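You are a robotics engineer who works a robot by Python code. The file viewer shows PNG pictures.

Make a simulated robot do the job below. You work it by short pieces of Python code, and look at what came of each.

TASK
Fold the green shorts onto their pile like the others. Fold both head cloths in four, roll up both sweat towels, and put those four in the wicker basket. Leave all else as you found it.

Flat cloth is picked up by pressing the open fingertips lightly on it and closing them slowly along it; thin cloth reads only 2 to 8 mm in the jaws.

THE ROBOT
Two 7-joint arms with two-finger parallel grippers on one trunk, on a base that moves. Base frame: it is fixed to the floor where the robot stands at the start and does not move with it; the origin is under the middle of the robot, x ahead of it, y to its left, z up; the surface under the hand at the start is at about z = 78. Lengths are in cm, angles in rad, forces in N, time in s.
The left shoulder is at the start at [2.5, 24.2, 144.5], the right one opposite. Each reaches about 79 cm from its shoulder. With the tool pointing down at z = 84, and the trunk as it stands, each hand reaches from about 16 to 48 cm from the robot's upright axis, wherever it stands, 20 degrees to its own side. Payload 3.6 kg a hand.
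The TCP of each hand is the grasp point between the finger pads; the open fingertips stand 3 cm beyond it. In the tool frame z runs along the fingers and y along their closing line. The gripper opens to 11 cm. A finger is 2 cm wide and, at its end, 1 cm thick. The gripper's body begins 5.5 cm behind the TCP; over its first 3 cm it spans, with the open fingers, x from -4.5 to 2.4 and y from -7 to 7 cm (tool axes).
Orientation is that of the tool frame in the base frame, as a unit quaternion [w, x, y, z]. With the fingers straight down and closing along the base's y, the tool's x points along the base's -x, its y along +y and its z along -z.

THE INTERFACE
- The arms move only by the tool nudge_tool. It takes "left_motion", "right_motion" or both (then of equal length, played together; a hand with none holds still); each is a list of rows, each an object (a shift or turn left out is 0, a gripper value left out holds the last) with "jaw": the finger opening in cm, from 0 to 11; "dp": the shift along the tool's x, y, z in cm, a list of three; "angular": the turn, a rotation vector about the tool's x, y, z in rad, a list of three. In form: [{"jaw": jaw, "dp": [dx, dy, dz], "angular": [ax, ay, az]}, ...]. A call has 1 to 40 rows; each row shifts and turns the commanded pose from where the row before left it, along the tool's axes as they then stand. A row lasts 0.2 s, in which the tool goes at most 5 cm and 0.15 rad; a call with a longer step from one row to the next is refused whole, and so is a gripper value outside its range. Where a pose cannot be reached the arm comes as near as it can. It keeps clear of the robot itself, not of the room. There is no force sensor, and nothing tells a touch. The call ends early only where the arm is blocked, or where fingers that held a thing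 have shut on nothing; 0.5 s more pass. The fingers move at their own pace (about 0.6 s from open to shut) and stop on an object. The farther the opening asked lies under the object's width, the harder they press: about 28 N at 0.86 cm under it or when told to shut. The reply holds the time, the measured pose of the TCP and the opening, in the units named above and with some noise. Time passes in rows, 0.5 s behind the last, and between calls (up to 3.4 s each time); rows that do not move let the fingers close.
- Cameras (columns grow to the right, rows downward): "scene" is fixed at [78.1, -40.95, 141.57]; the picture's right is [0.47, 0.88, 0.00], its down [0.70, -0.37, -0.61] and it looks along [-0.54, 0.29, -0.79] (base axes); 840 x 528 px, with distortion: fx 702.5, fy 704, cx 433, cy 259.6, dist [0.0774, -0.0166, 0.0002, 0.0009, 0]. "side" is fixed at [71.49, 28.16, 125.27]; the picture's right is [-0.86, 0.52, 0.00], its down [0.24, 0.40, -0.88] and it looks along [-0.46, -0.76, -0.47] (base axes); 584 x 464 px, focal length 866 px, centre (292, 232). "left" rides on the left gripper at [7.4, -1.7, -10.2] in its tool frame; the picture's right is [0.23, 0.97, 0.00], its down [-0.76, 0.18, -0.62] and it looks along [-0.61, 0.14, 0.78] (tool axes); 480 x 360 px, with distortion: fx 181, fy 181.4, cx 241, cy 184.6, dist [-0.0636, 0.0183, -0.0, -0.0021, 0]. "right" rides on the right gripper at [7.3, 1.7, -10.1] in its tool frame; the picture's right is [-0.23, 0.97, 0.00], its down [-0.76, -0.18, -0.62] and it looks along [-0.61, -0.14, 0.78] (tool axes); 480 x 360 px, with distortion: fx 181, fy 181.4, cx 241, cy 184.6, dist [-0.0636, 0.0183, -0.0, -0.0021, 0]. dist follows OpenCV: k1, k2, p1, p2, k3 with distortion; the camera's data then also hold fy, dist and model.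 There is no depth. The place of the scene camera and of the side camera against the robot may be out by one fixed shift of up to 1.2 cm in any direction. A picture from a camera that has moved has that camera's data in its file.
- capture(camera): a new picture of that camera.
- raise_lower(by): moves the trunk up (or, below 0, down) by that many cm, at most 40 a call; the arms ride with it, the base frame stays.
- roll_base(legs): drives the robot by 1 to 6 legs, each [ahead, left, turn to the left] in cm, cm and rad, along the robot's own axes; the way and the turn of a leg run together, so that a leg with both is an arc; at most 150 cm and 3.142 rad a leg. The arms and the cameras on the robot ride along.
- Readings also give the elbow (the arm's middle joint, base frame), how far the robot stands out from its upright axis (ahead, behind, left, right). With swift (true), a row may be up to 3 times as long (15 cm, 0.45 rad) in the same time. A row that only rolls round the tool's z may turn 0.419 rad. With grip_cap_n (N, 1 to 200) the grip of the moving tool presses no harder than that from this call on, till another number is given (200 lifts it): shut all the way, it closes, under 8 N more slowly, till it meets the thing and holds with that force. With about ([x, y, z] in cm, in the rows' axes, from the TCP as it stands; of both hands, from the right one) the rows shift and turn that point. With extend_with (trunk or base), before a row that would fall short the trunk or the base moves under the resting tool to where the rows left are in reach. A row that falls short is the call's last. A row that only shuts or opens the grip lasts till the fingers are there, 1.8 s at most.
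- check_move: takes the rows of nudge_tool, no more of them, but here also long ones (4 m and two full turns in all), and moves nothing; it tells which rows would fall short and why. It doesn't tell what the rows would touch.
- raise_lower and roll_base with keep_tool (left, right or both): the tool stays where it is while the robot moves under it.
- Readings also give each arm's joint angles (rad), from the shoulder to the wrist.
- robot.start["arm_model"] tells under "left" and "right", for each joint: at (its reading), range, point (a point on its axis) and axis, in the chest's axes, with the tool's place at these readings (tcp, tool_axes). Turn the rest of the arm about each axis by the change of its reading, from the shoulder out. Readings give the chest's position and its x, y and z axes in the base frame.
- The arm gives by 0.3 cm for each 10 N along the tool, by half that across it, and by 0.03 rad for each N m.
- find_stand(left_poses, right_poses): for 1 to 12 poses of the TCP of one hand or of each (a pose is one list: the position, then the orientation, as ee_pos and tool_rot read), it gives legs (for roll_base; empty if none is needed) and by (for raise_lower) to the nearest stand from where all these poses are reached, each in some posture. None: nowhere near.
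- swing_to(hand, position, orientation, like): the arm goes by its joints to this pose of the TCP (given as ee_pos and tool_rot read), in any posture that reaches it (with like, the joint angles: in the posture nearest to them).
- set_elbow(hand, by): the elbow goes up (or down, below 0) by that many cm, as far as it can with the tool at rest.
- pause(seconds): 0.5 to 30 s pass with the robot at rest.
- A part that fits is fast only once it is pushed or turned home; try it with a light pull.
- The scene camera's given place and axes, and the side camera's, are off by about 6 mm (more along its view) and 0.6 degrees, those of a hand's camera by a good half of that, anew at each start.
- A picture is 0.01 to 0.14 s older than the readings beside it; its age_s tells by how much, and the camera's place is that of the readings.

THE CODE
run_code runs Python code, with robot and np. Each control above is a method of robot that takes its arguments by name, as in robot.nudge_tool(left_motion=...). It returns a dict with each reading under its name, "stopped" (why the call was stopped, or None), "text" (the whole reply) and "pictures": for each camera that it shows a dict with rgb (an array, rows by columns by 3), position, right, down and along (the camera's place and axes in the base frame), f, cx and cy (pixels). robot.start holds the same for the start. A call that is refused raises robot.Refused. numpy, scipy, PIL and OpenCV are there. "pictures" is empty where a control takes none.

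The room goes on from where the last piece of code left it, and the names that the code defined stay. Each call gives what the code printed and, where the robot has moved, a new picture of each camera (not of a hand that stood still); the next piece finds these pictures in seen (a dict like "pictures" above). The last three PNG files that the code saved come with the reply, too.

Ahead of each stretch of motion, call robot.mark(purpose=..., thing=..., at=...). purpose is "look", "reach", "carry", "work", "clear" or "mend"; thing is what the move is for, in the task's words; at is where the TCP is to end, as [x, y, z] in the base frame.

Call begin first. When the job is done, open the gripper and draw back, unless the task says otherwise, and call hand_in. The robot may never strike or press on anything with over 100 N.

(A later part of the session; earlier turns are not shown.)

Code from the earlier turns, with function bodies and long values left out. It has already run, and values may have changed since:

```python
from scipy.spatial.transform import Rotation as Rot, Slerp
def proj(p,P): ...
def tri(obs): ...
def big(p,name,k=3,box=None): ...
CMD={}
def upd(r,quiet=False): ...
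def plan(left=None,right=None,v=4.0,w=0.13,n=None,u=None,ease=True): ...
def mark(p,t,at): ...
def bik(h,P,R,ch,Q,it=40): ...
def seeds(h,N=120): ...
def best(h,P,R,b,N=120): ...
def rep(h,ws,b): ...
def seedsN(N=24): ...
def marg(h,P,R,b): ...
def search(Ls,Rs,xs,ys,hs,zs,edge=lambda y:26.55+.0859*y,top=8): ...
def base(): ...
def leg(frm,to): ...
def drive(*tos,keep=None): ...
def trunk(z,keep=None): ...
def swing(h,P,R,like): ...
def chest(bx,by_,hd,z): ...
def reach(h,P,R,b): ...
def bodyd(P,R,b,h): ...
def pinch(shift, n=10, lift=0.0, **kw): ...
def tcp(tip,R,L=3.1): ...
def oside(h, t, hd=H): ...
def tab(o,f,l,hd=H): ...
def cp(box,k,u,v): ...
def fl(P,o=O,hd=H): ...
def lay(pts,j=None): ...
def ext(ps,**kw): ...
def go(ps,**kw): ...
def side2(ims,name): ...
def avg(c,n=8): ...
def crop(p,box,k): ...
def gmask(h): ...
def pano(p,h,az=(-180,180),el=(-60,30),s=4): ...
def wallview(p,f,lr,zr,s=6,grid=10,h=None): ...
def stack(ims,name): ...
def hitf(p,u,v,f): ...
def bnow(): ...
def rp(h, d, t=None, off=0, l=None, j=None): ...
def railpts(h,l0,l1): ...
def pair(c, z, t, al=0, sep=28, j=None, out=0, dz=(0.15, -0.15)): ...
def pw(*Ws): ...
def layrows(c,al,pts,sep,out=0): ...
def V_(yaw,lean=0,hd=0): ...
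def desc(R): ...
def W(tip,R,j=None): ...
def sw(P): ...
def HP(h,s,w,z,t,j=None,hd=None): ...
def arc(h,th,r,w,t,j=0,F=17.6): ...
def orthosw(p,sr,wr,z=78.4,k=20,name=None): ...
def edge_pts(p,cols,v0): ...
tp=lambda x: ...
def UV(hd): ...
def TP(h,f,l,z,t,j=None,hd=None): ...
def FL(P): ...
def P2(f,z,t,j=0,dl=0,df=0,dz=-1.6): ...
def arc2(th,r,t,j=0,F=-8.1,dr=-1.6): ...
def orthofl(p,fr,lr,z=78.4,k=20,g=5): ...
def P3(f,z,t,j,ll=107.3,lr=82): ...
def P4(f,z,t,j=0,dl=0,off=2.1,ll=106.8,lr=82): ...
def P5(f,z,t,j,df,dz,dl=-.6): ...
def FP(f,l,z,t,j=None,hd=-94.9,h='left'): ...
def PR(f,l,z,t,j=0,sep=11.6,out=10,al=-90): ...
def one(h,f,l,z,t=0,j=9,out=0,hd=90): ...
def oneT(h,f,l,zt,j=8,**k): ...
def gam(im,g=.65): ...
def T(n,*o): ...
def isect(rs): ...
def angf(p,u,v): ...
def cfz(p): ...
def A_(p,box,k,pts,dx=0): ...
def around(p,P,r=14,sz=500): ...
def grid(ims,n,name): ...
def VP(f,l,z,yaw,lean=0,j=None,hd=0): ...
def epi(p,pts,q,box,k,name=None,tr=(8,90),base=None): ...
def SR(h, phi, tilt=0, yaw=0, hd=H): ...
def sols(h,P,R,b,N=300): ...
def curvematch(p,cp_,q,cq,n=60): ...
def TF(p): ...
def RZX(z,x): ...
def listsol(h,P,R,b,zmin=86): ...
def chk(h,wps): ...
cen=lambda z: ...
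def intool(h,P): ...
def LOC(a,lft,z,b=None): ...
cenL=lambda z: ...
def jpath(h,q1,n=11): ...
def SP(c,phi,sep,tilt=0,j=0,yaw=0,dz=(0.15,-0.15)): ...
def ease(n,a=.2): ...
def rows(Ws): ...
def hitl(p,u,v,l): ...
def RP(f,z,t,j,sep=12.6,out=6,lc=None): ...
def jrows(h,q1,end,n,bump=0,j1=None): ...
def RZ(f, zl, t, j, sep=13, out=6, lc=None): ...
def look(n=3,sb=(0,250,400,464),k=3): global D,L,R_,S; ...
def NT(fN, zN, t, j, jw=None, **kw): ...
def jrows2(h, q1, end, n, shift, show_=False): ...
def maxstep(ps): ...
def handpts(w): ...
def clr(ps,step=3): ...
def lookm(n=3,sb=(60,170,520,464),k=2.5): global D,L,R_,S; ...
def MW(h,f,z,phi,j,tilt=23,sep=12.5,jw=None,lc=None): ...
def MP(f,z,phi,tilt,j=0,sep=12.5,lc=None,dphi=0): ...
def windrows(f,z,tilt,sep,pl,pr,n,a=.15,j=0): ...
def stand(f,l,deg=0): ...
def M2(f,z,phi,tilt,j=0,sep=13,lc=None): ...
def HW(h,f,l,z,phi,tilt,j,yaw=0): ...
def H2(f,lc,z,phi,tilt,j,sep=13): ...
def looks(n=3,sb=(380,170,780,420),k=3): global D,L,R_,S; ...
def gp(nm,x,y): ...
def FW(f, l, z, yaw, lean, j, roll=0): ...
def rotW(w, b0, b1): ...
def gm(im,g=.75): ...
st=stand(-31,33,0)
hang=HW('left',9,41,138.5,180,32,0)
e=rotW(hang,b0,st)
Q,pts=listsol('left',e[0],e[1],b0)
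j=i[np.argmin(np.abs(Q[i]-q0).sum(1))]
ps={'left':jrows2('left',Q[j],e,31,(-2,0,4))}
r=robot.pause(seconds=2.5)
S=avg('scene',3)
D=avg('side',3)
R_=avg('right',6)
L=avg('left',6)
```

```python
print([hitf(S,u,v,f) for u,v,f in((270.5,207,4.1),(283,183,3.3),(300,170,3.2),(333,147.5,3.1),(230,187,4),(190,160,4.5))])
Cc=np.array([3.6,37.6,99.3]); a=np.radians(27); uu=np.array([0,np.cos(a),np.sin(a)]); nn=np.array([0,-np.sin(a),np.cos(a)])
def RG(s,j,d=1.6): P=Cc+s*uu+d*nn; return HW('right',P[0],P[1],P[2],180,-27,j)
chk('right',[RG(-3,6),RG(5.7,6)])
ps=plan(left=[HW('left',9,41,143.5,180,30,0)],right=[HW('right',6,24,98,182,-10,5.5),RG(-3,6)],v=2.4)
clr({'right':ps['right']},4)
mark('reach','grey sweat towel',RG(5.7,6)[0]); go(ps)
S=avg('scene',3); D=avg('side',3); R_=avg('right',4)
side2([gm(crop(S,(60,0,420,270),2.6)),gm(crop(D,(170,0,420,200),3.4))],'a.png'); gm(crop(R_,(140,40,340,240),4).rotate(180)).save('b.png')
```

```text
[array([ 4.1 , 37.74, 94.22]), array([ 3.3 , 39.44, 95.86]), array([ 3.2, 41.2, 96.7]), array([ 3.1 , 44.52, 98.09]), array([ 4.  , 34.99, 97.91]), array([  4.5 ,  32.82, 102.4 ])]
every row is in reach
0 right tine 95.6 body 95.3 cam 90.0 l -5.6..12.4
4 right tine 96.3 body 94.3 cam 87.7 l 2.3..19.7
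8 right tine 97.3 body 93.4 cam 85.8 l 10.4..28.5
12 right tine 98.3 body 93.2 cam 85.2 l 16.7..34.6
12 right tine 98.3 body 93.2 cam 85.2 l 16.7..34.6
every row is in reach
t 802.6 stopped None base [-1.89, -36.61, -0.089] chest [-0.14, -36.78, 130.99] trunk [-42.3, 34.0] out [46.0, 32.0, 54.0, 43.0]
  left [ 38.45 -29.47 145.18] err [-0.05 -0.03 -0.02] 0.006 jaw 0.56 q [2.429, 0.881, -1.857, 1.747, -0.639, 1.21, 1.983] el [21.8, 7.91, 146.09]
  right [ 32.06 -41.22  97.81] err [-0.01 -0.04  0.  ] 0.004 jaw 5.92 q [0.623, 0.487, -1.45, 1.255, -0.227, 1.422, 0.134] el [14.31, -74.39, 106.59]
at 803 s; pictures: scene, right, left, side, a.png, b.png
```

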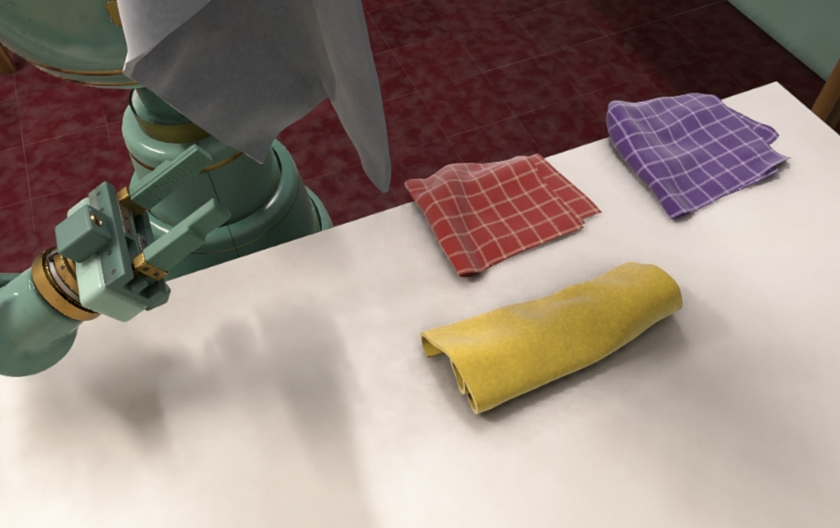

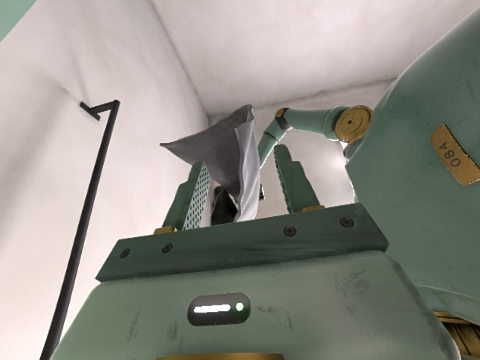

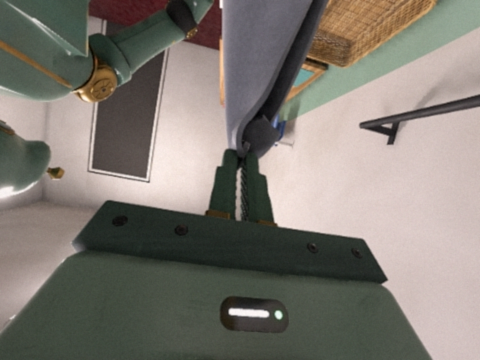

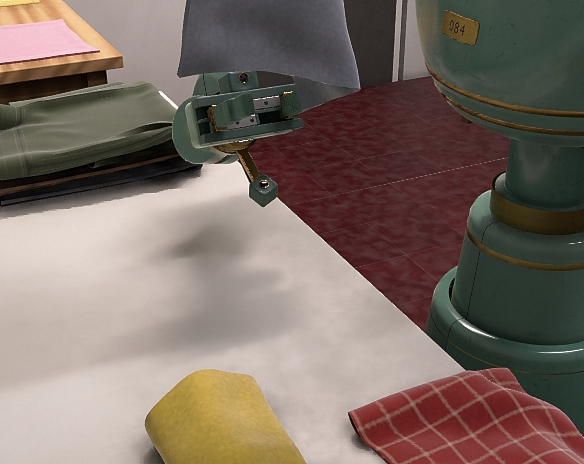

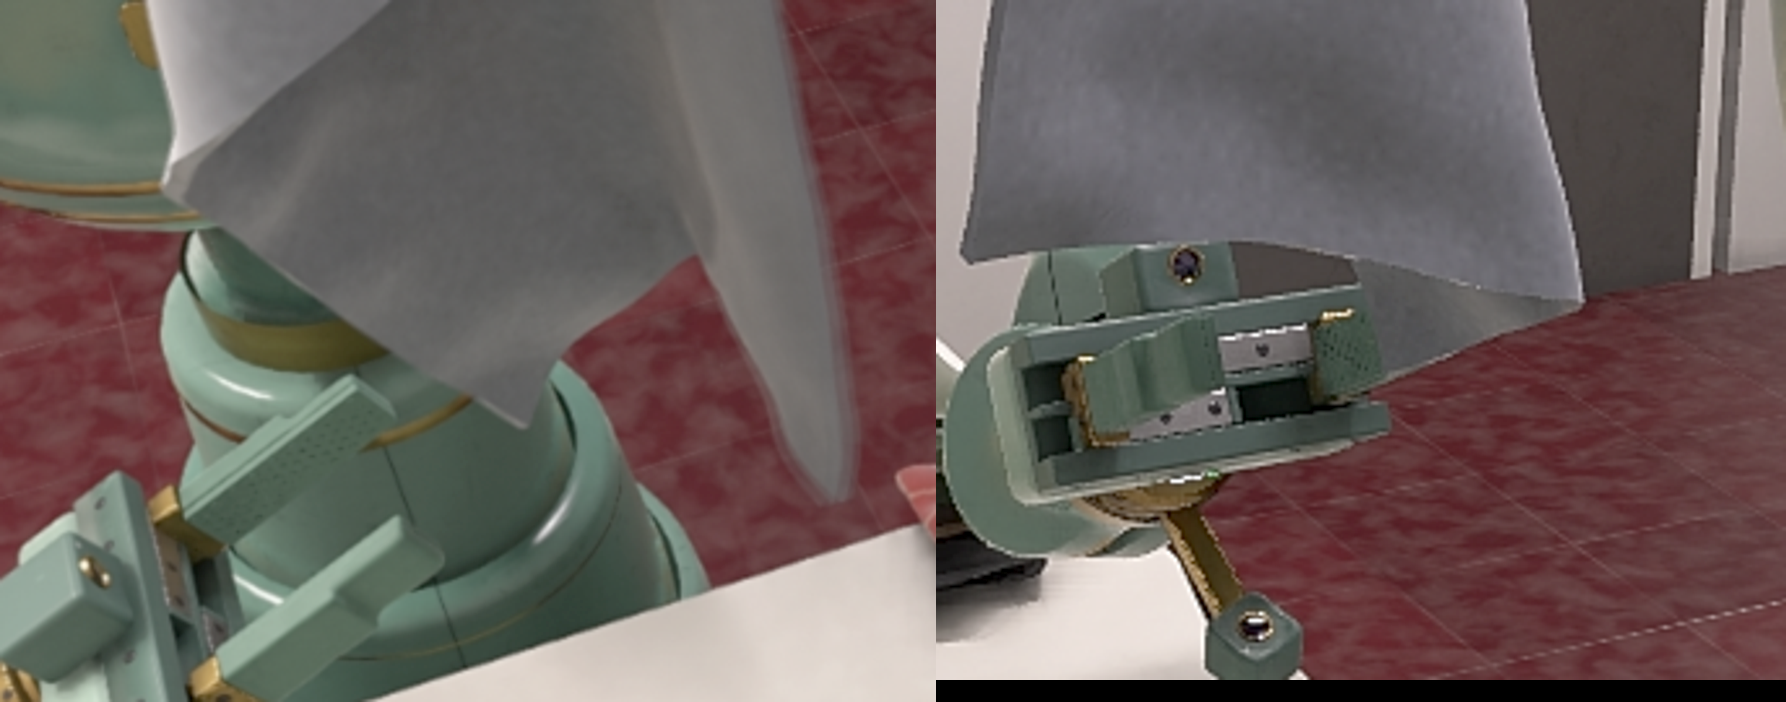

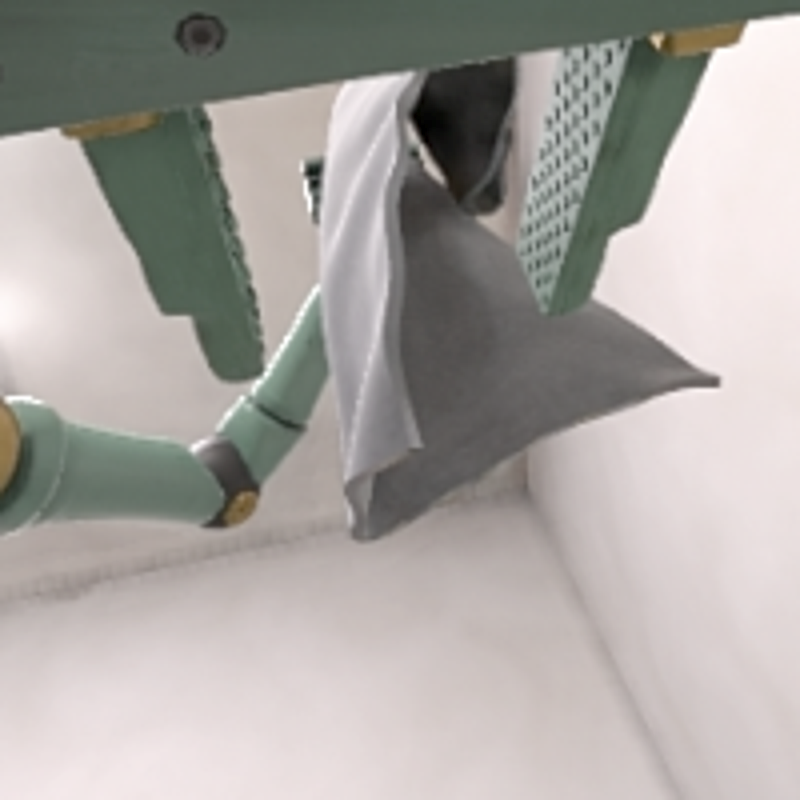

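```python
T('C',(S,262,163.5),(R_,234.6,127.9)); T('fold',(S,327.5,98),(R_,249,104.8))
Cc=np.array([3.1,37.6,99.3])
ps=plan(right=[RG(1,5.2),RG(5.7,3.6)],v=1.6); ps['right']+=[RG(5.7,j) for j in(2.6,1.6,.7,0,0)]
go(ps)
S=avg('scene',3); D=avg('side',3); R_=avg('right',4)
side2([gm(crop(S,(60,0,420,270),2.6)),gm(crop(R_,(150,60,330,240),4).rotate(180))],'a.png')
```

```text
C [ 3.8 38.1 99.2] [0.01 0.01]
fold [  2.2  44.9 102.9] [0.08 0.08]
every row is in reach
t 806.5 stopped None base [-1.89, -36.61, -0.089] chest [-0.15, -36.78, 130.99] trunk [-42.3, 34.0] out [46.0, 32.0, 54.0, 40.0]
  left [ 38.45 -29.47 145.17] err [-0.05 -0.03 -0.03] 0.006 jaw 0.56 q [2.429, 0.881, -1.857, 1.747, -0.639, 1.21, 1.981] el [21.8, 7.91, 146.09]
  right [ 32.26 -33.46 101.72] err [ 0.02 -0.04 -0.04] 0.005 jaw 0.33 q [0.639, 0.375, -1.426, 1.368, -0.134, 1.143, 0.222] el [15.59, -71.3, 105.98]
at 808 s; pictures: scene, right, side, a.png
```

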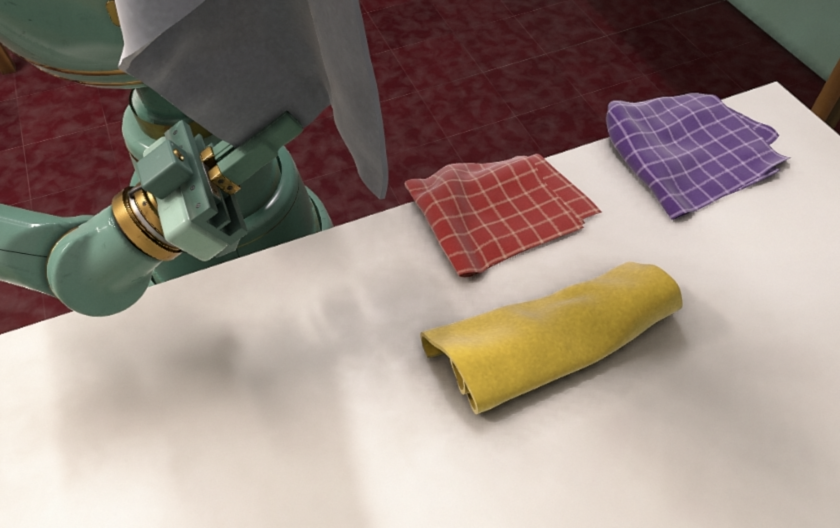

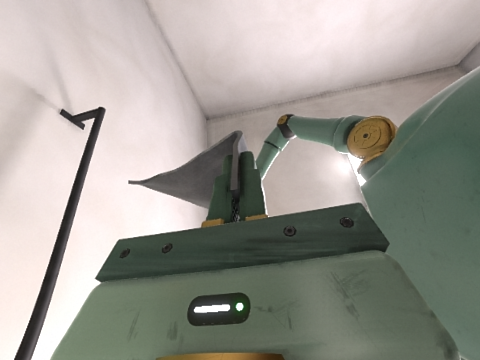

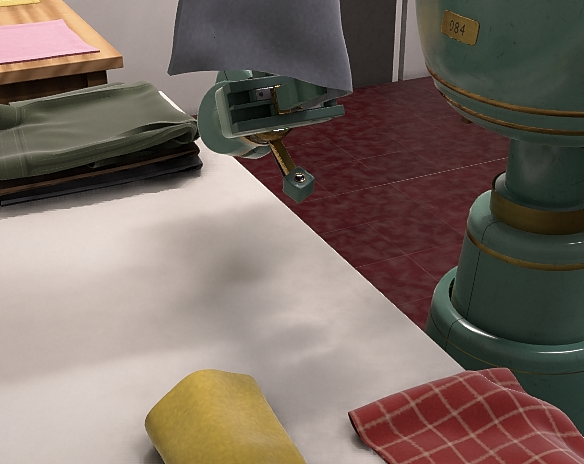

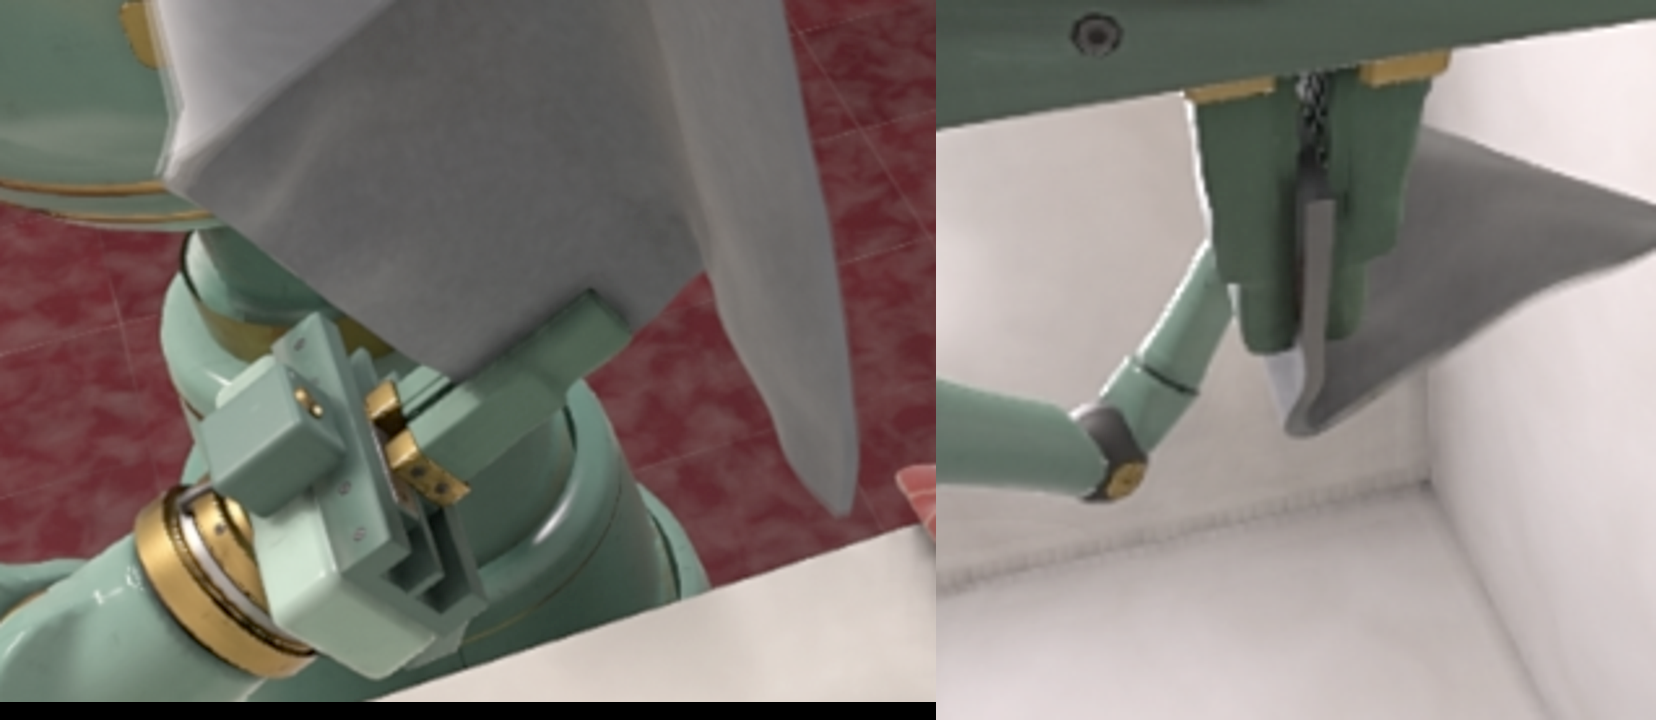

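```python
Rw=[HW('right',10,37,110,130,-12,0),HW('right',13,33,122,75,2,0),HW('right',10,32,133,20,12,0),HW('right',7,32,137,0,15,0)]
Lw=[HW('left',3,45,139,180,28,0),HW('left',-2,50,128,180,25,0),HW('left',-2,52,116,180,22,0),HW('left',0,52,110,180,20,0)]
ps=plan(left=Lw,right=Rw,u=[0,.28,.58,.87,1],v=3,w=.145); print(len(ps['left']),maxstep(ps))
mark('work','grey sweat towel',Rw[-1][0]); go(ps)
S=avg('scene',2); D=avg('side',2); R_=avg('right',3); L=avg('left',3)
side2([gm(crop(R_,(0,0,480,360),1.7)),gm(crop(L,(0,0,480,360),1.7).rotate(180))],'a.png')
```

```text
26 {'left': (np.float64(2.07), np.float64(0.011)), 'right': (np.float64(2.09), np.float64(0.143))}
every row is in reach
t 813.5 stopped None base [-1.89, -36.61, -0.089] chest [-0.18, -36.78, 130.98] trunk [-42.3, 34.0] out [44.0, 32.0, 62.0, 54.0]
  left [ 30.49 -17.49 111.24] err [-0.   -0.    0.03] 0.01 jaw 0.56 q [1.854, 1.475, -2.279, 2.155, -0.6, 0.904, 1.091] el [12.1, 17.32, 130.2]
  right [ 35.14 -44.04 137.61] err [-0.11 -0.14 -0.04] 0.002 jaw 0.33 q [1.599, 0.874, -1.126, 2.063, -1.079, 0.846, -0.726] el [19.71, -85.19, 131.39]
at 815 s; pictures: scene, right, left, side, a.png
```

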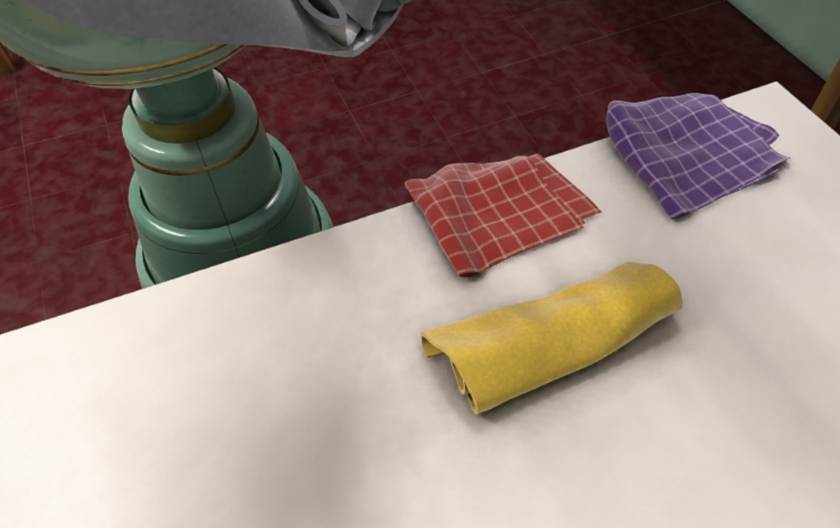

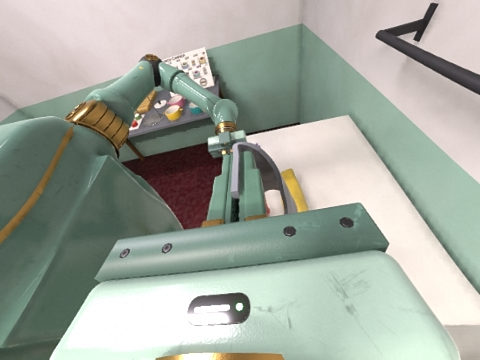

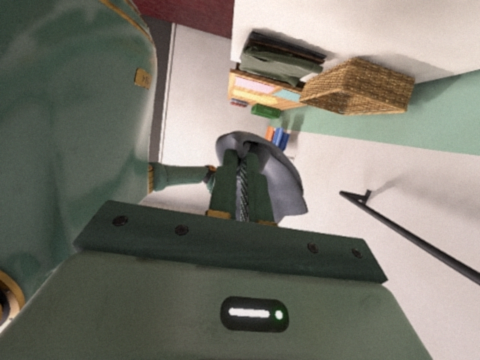

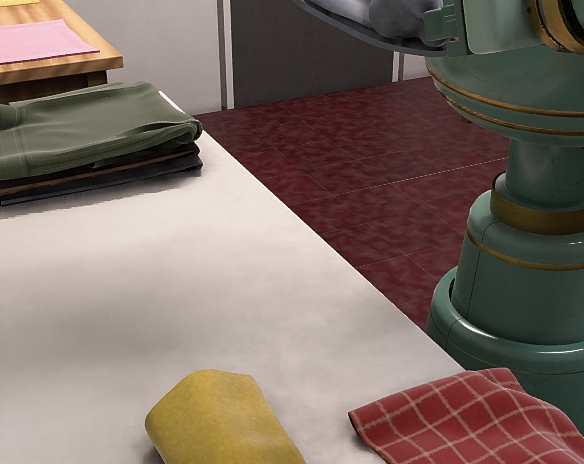

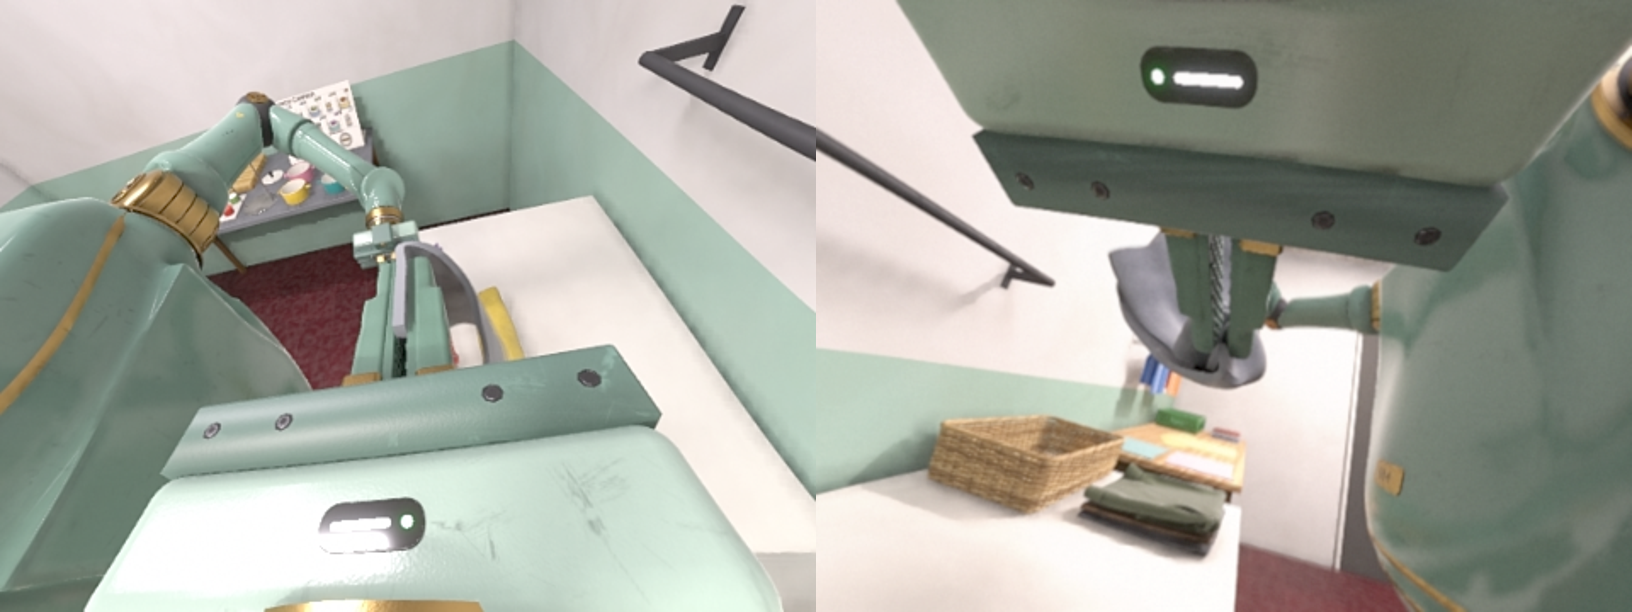

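```python
ps={'left':[HW('left',0,52,110,180,20,j) for j in(1.5,3)]}
ps=ext(ps,left=[HW('left',2,56,107,180,14,4),HW('left',5,57,104,180,0,5)],v=2.5)
t=ease(10,.2); ps['left']+=[HW('left',5,57,104,180*(1-u),0,5) for u in t]; print(maxstep(ps))
mark('reach','grey sweat towel',HW('left',6,38,118,0,-70,5)[0]); go(ps)
S=avg('scene',2); D=avg('side',2); R_=avg('right',3); L=avg('left',3)
side2([gm(crop(R_,(0,0,480,360),1.7)),gm(crop(L,(0,0,480,360),1.7))],'a.png')
```

```text
{'left': (np.float64(2.34), np.float64(0.393))}
every row is in reach
t 819.9 stopped None base [-1.89, -36.61, -0.089] chest [-0.18, -36.79, 131.03] trunk [-42.3, 34.0] out [44.0, 32.0, 59.0, 54.0]
  left [ 35.84 -12.74 104.16] err [-0.08  0.01  0.01] 0.007 jaw 4.89 q [0.906, 1.23, -1.541, 1.557, -0.431, 1.468, -2.693] el [16.3, 14.49, 122.31]
  right [ 35.19 -44.03 137.66] err [-0.06 -0.13  0.01] 0.002 jaw 0.33 q [1.599, 0.873, -1.126, 2.061, -1.079, 0.848, -0.726] el [19.68, -85.1, 131.5]
at 822 s; pictures: scene, left, side, a.png
```

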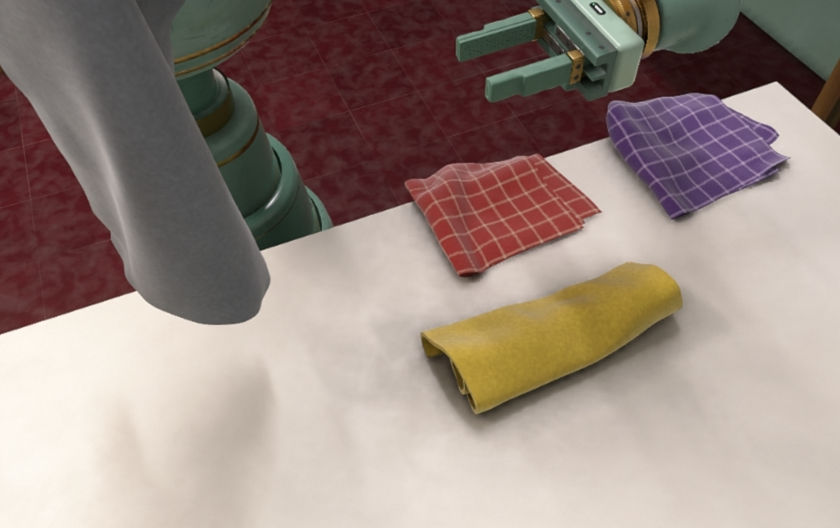

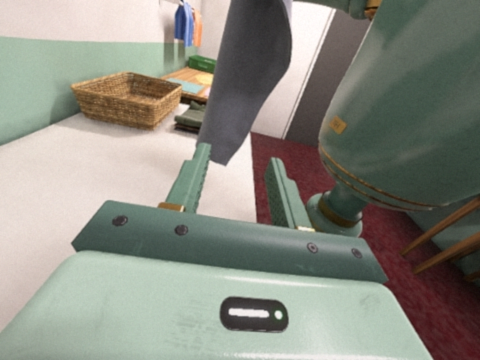

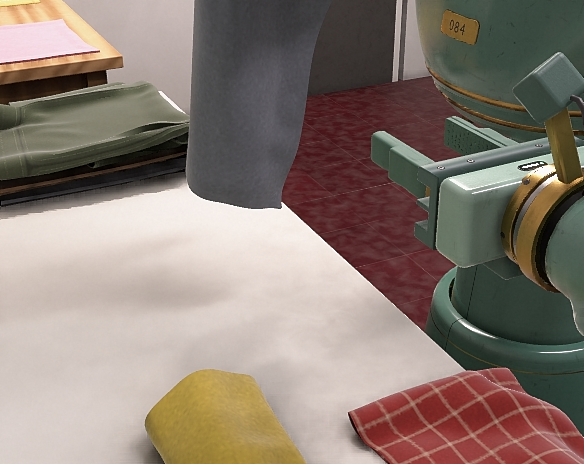

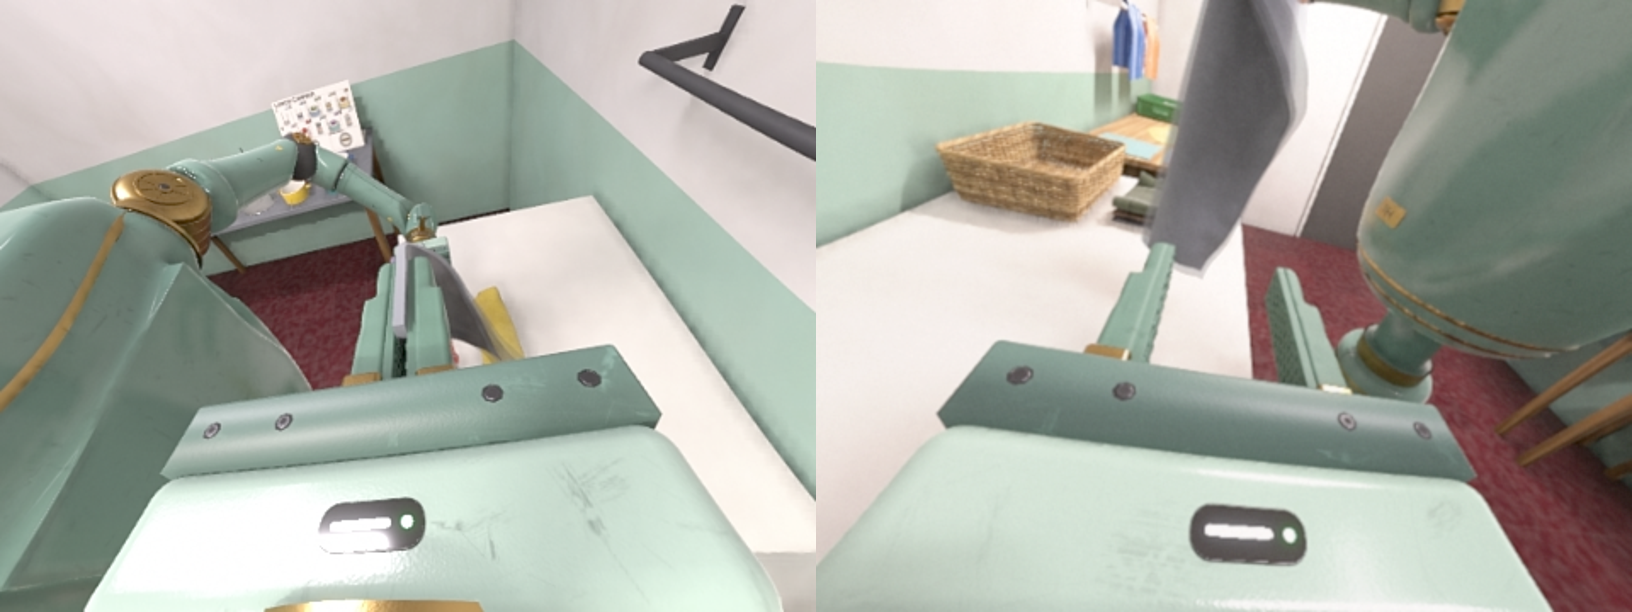

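```python
Rw=[HW('right',7,33,135,0,62,0)]; Lw=[HW('left',6,49,106,0,-45,5)]
ps=plan(left=Lw,right=Rw,v=2.5,w=.1); print(len(ps['left'])); clr({'left':ps['left']},4); go(ps)
r=robot.pause(seconds=1.0); upd(r,True)
S=avg('scene',2); D=avg('side',2); R_=avg('right',3); L=avg('left',3)
side2([gm(crop(R_,(0,0,480,360),1.7)),gm(crop(L,(0,0,480,360),1.7))],'a.png')
```

```text
11
0 left tine 103.2 body 99.5 cam 113.0 l 56.8..74.0
4 left tine 104.2 body 98.0 cam 109.1 l 52.9..71.0
8 left tine 105.2 body 97.0 cam 104.1 l 49.0..65.9
10 left tine 105.4 body 96.9 cam 103.1 l 48.3..64.8
every row is in reach
t 827.8 stopped None base [-1.89, -36.61, -0.089] chest [-0.17, -36.8, 130.97] trunk [-42.3, 34.0] out [44.0, 32.0, 49.0, 43.0]
  left [ 36.18 -21.71 104.02] err [ 0.03 -0.    0.06] 0.001 jaw 4.89 q [0.456, 0.668, -1.037, 1.225, -0.506, 2.009, -2.979] el [16.82, 3.4, 107.4]
  right [ 35.42 -41.51 137.56] err [-0.05 -0.14 -0.03] 0.003 jaw 0.33 q [2.169, 0.501, -1.482, 1.733, -1.391, 1.6, -0.728] el [23.0, -75.6, 145.89]
at 830 s; pictures: scene, right, left, side, a.png
```

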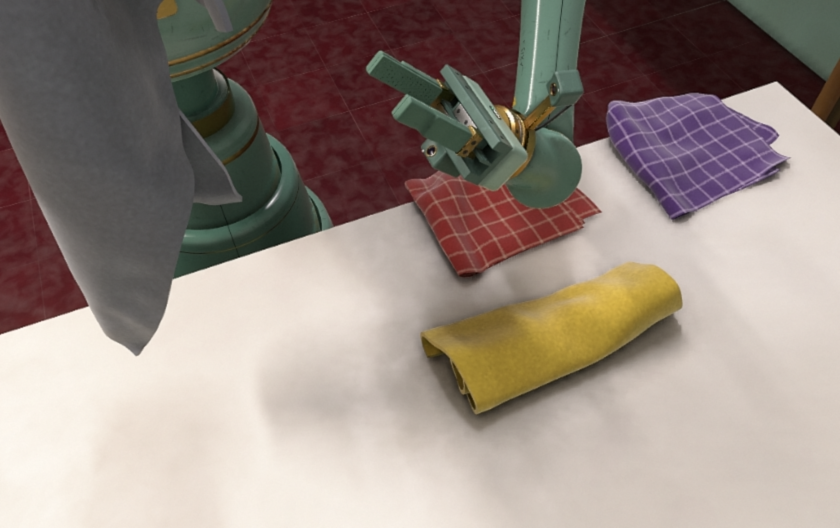

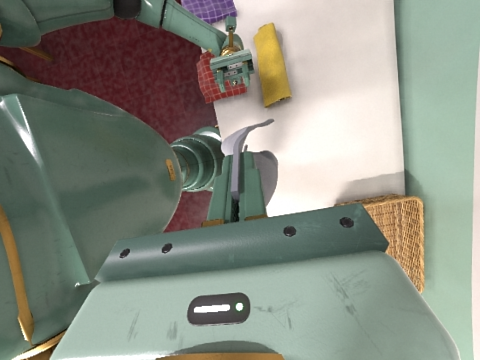

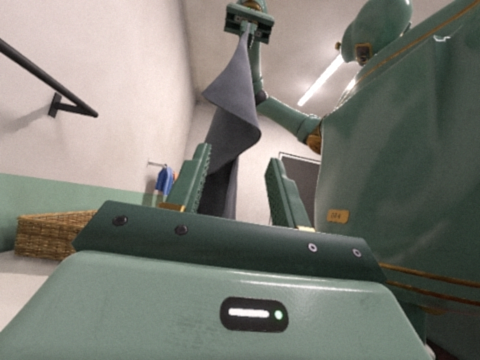

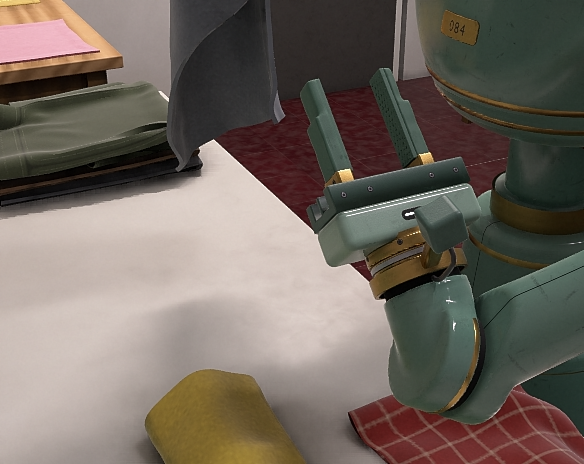

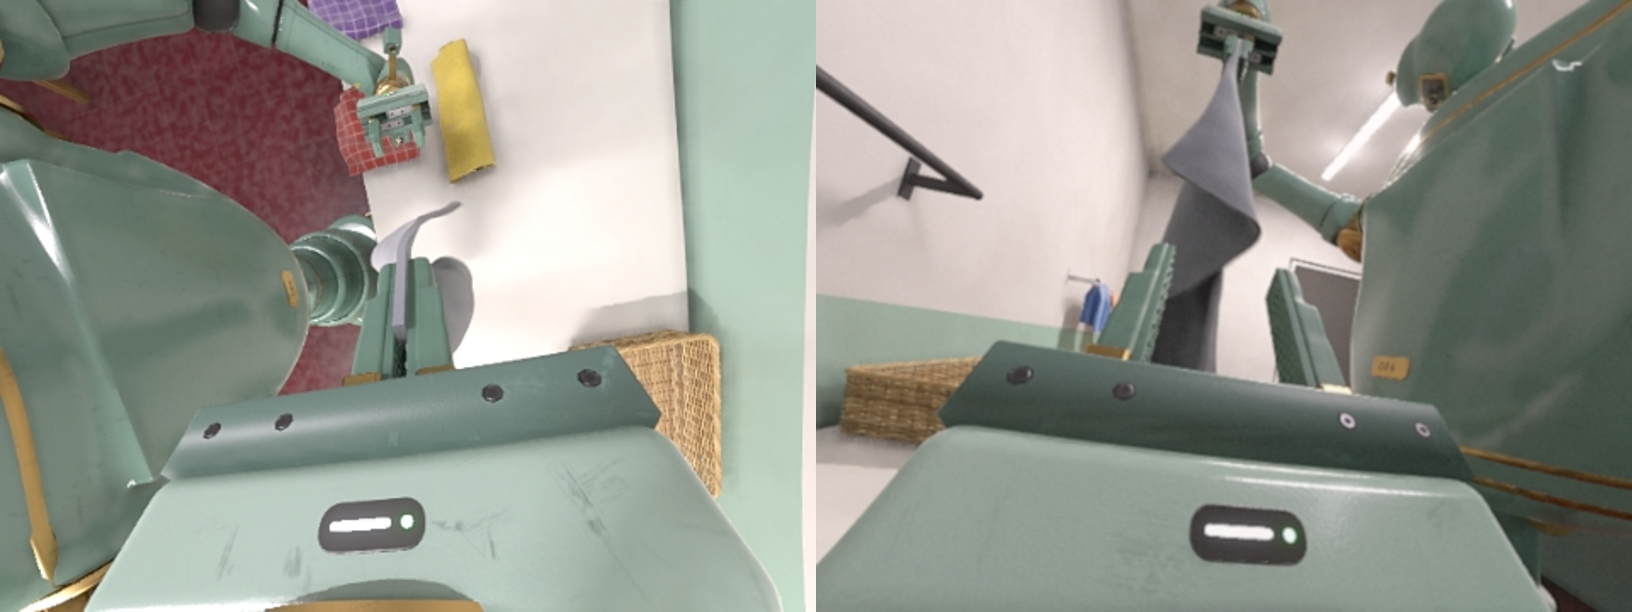

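```python
R_=avg('right',5); L=avg('left',5)
side2([gm(crop(R_,(200,100,300,200),8)),gm(crop(L,(180,20,290,180),6))],'a.png')
```

```text
at 835 s; pictures: a.png
```

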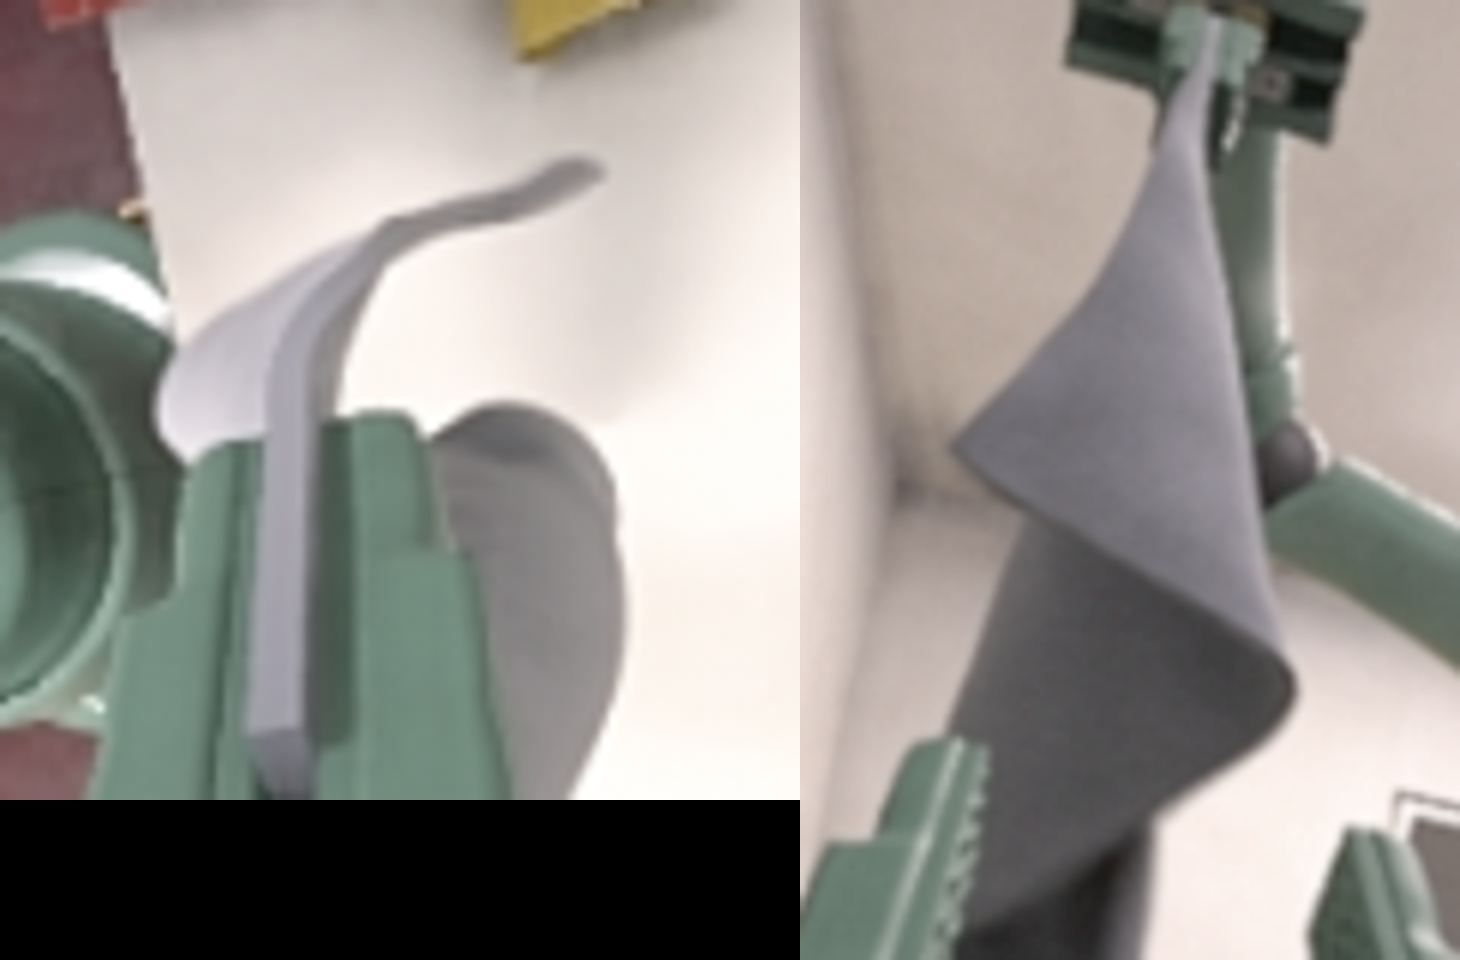

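```python
rp=lambda x,y:(200+x/8-.5,100+y/8-.5); lp=lambda x,y:(180+(x-800)/6-.5,20+y/6-.5)
T('D',(R_,*rp(603,170)),(L,*lp(953,446)))
T('fold',(R_,*rp(160,410)),(L,*lp(1295,690)))
curvematch(L,[lp(990,410),lp(1030,365),lp(1085,295),lp(1125,215),lp(1160,130)],R_,[rp(603,170),rp(570,168),rp(500,200),rp(440,215),rp(390,232),rp(340,280),rp(300,340),rp(290,420)])
curvematch(L,[lp(1020,505),lp(1100,555),lp(1180,598),lp(1250,635)],R_,[rp(603,170),rp(500,205),rp(380,225),rp(300,262),rp(220,310),rp(170,360),rp(160,410)])
print(FL(L['position']),FL(R_['position']))
```

```text
D [ 11.9  37.8 118.3] [0.31 0.31]
fold [  1.1  35.  115.2] [0.12 0.12]
(211, 88) [([10.9, 37.8, 119.5], np.float64(0.0))]
(218, 80) [([10.1, 37.4, 121.3], np.float64(0.01))]
(227, 69) [([9.1, 37.0, 124.1], np.float64(0.0))]
(234, 55) [([8.5, 36.5, 127.3], np.float64(0.0))]
(240, 41) [([8.0, 36.0, 131.0], np.float64(0.0))]
(216, 104) [([9.6, 37.8, 117.1], np.float64(0.01))]
(230, 112) [([7.4, 38.0, 116.1], np.float64(0.01))]
(243, 119) [([5.2, 37.7, 115.7], np.float64(0.01))]
(254, 125) [([3.2, 37.1, 115.4], np.float64(0.01))]
[  7.7  63.9 102.2] [  8.9  33.6 150.6]
at 835 s; pictures: none, as the robot has not moved
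```

```python
tipR=tp(CMD['right']); Rz=Rot.from_euler('z',65,degrees=True)
wR=W(tipR,Rz*CMD['right'][1],0)
rot=lambda P:tipR+Rz.apply(TF(P)-tipR)
Dn=rot([11.9,37.8,118.3]); uh=rot([9.1,37,124.1])-Dn; uh/=np.linalg.norm(uh); vl=rot([7.4,38,116.1])-Dn; vl-=uh*(vl@uh); vl/=np.linalg.norm(vl)
def LG(s,j,d=1.6):
    z=uh; x=-vl; return W(Dn+s*uh+d*vl,Rot.from_matrix(np.c_[x,np.cross(z,x),z]),j)
print(FL(Dn),np.round(uh,2),np.round(vl,2),FL(tp(LG(-4,5))))
chk('left',[LG(-4.5,5.5),LG(5.7,3)]); chk('right',[wR])
ps=plan(left=[LG(-4.5,5.5)],right=[wR],v=2.2,w=.09); print(len(ps['left']))
mark('reach','grey sweat towel',LG(5.7,3)[0]); go(ps)
r=robot.pause(seconds=1.0); upd(r,True)
S=avg('scene',2); D=avg('side',2); R_=avg('right',4); L=avg('left',4)
side2([gm(crop(R_,(180,70,320,220),6)),gm(crop(L,(170,50,320,220),5))],'a.png')
```

```text
[  4.7  39.5 118.3] [-0.11 -0.44  0.89] [-0.48 -0.76 -0.43] [  4.3  40.  114. ]
every row is in reach
every row is in reach
16
every row is in reach
t 839.4 stopped None base [-1.89, -36.61, -0.089] chest [-0.18, -36.81, 131.02] trunk [-42.3, 34.0] out [53.0, 32.0, 42.0, 34.0]
  left [ 33.91 -31.18 110.8 ] err [-0.01  0.01 -0.02] 0.005 jaw 5.49 q [0.408, 0.405, -0.934, 1.379, -0.461, 1.899, -2.527] el [16.51, -3.88, 103.69]
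  right [ 36.81 -40.82 137.6 ] err [-0.04 -0.18  0.01] 0.002 jaw 0.33 q [2.168, 0.187, -1.639, 1.189, -1.417, 2.281, -2.379] el [26.21, -66.4, 146.68]
at 842 s; pictures: scene, right, left, side, a.png
```

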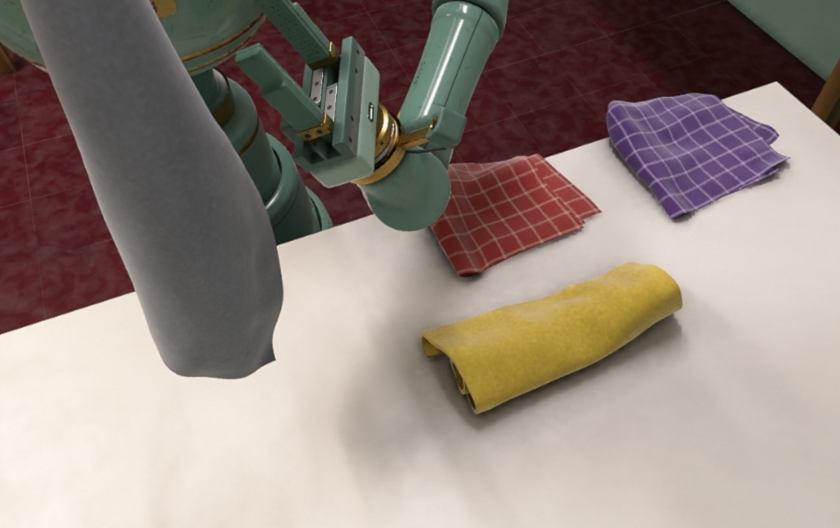

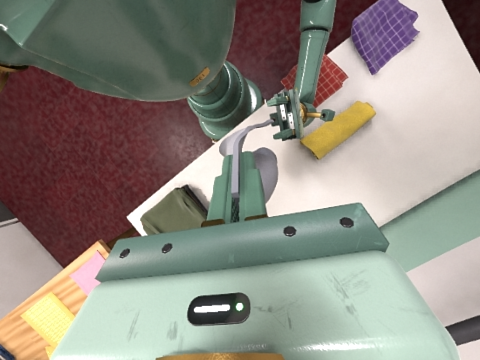

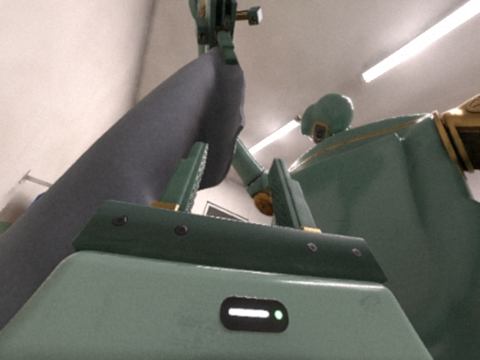

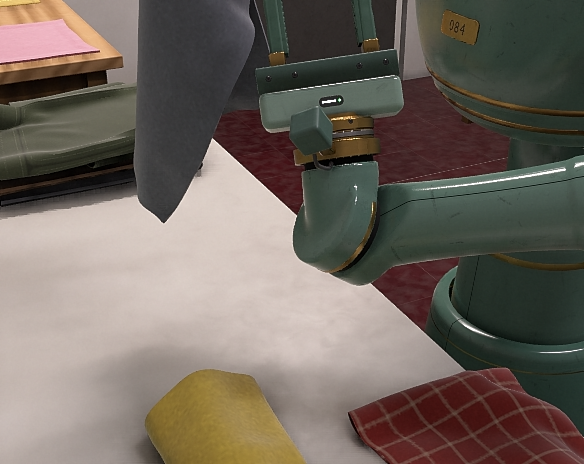

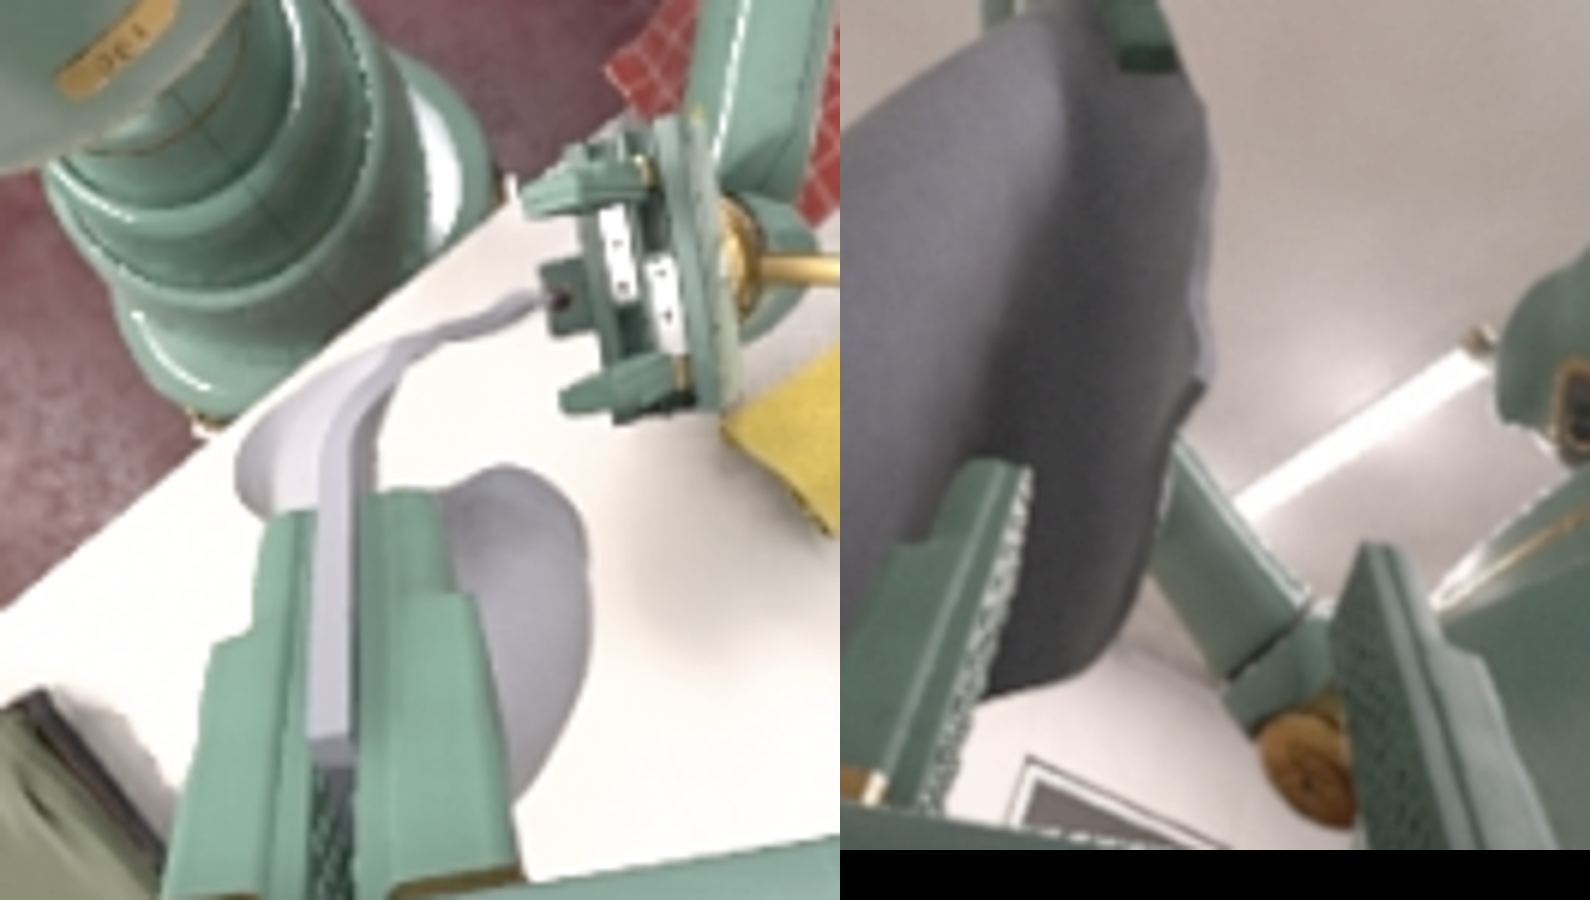

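```python
X=tri([(R_,270.3,120),(L,242.1,126.5)]); print(FL(X[0]),X[1],'in tool',np.round(CMD['left'][1].inv().apply(X[0]-tp(CMD['left'])),2))
if np.linalg.norm(X[0]-Dn)<1.5: Dn=X[0]
ps=plan(left=[LG(1,4.8),LG(5.7,3.2)],v=1.7); ps['left']+=[LG(5.7,j) for j in(2.2,1.2,.4,0,0)]
go(ps)
R_=avg('right',4); L=avg('left',4)
side2([gm(crop(R_,(180,70,320,220),6)),gm(crop(L,(170,50,320,220),5))],'a.png')
```

```text
[  4.3  39.  118.5] [np.float64(0.15139440288225883), np.float64(0.15139440288225786)] in tool [1.1  0.22 4.89]
every row is in reach
t 850.2 stopped None base [-1.89, -36.61, -0.089] chest [-0.16, -36.81, 130.96] trunk [-42.3, 34.0] out [53.0, 32.0, 42.0, 34.0]
  left [ 32.31 -36.09 120.07] err [-0.03 -0.02 -0.03] 0.002 jaw 0.49 q [0.456, 0.401, -0.953, 1.714, -0.209, 1.426, -2.384] el [17.7, -4.11, 104.2]
  right [ 36.81 -40.81 137.59] err [-0.04 -0.17  0.  ] 0.002 jaw 0.33 q [2.169, 0.187, -1.639, 1.189, -1.417, 2.283, -2.381] el [26.21, -66.4, 146.68]
at 850 s; pictures: scene, left, side, a.png
```

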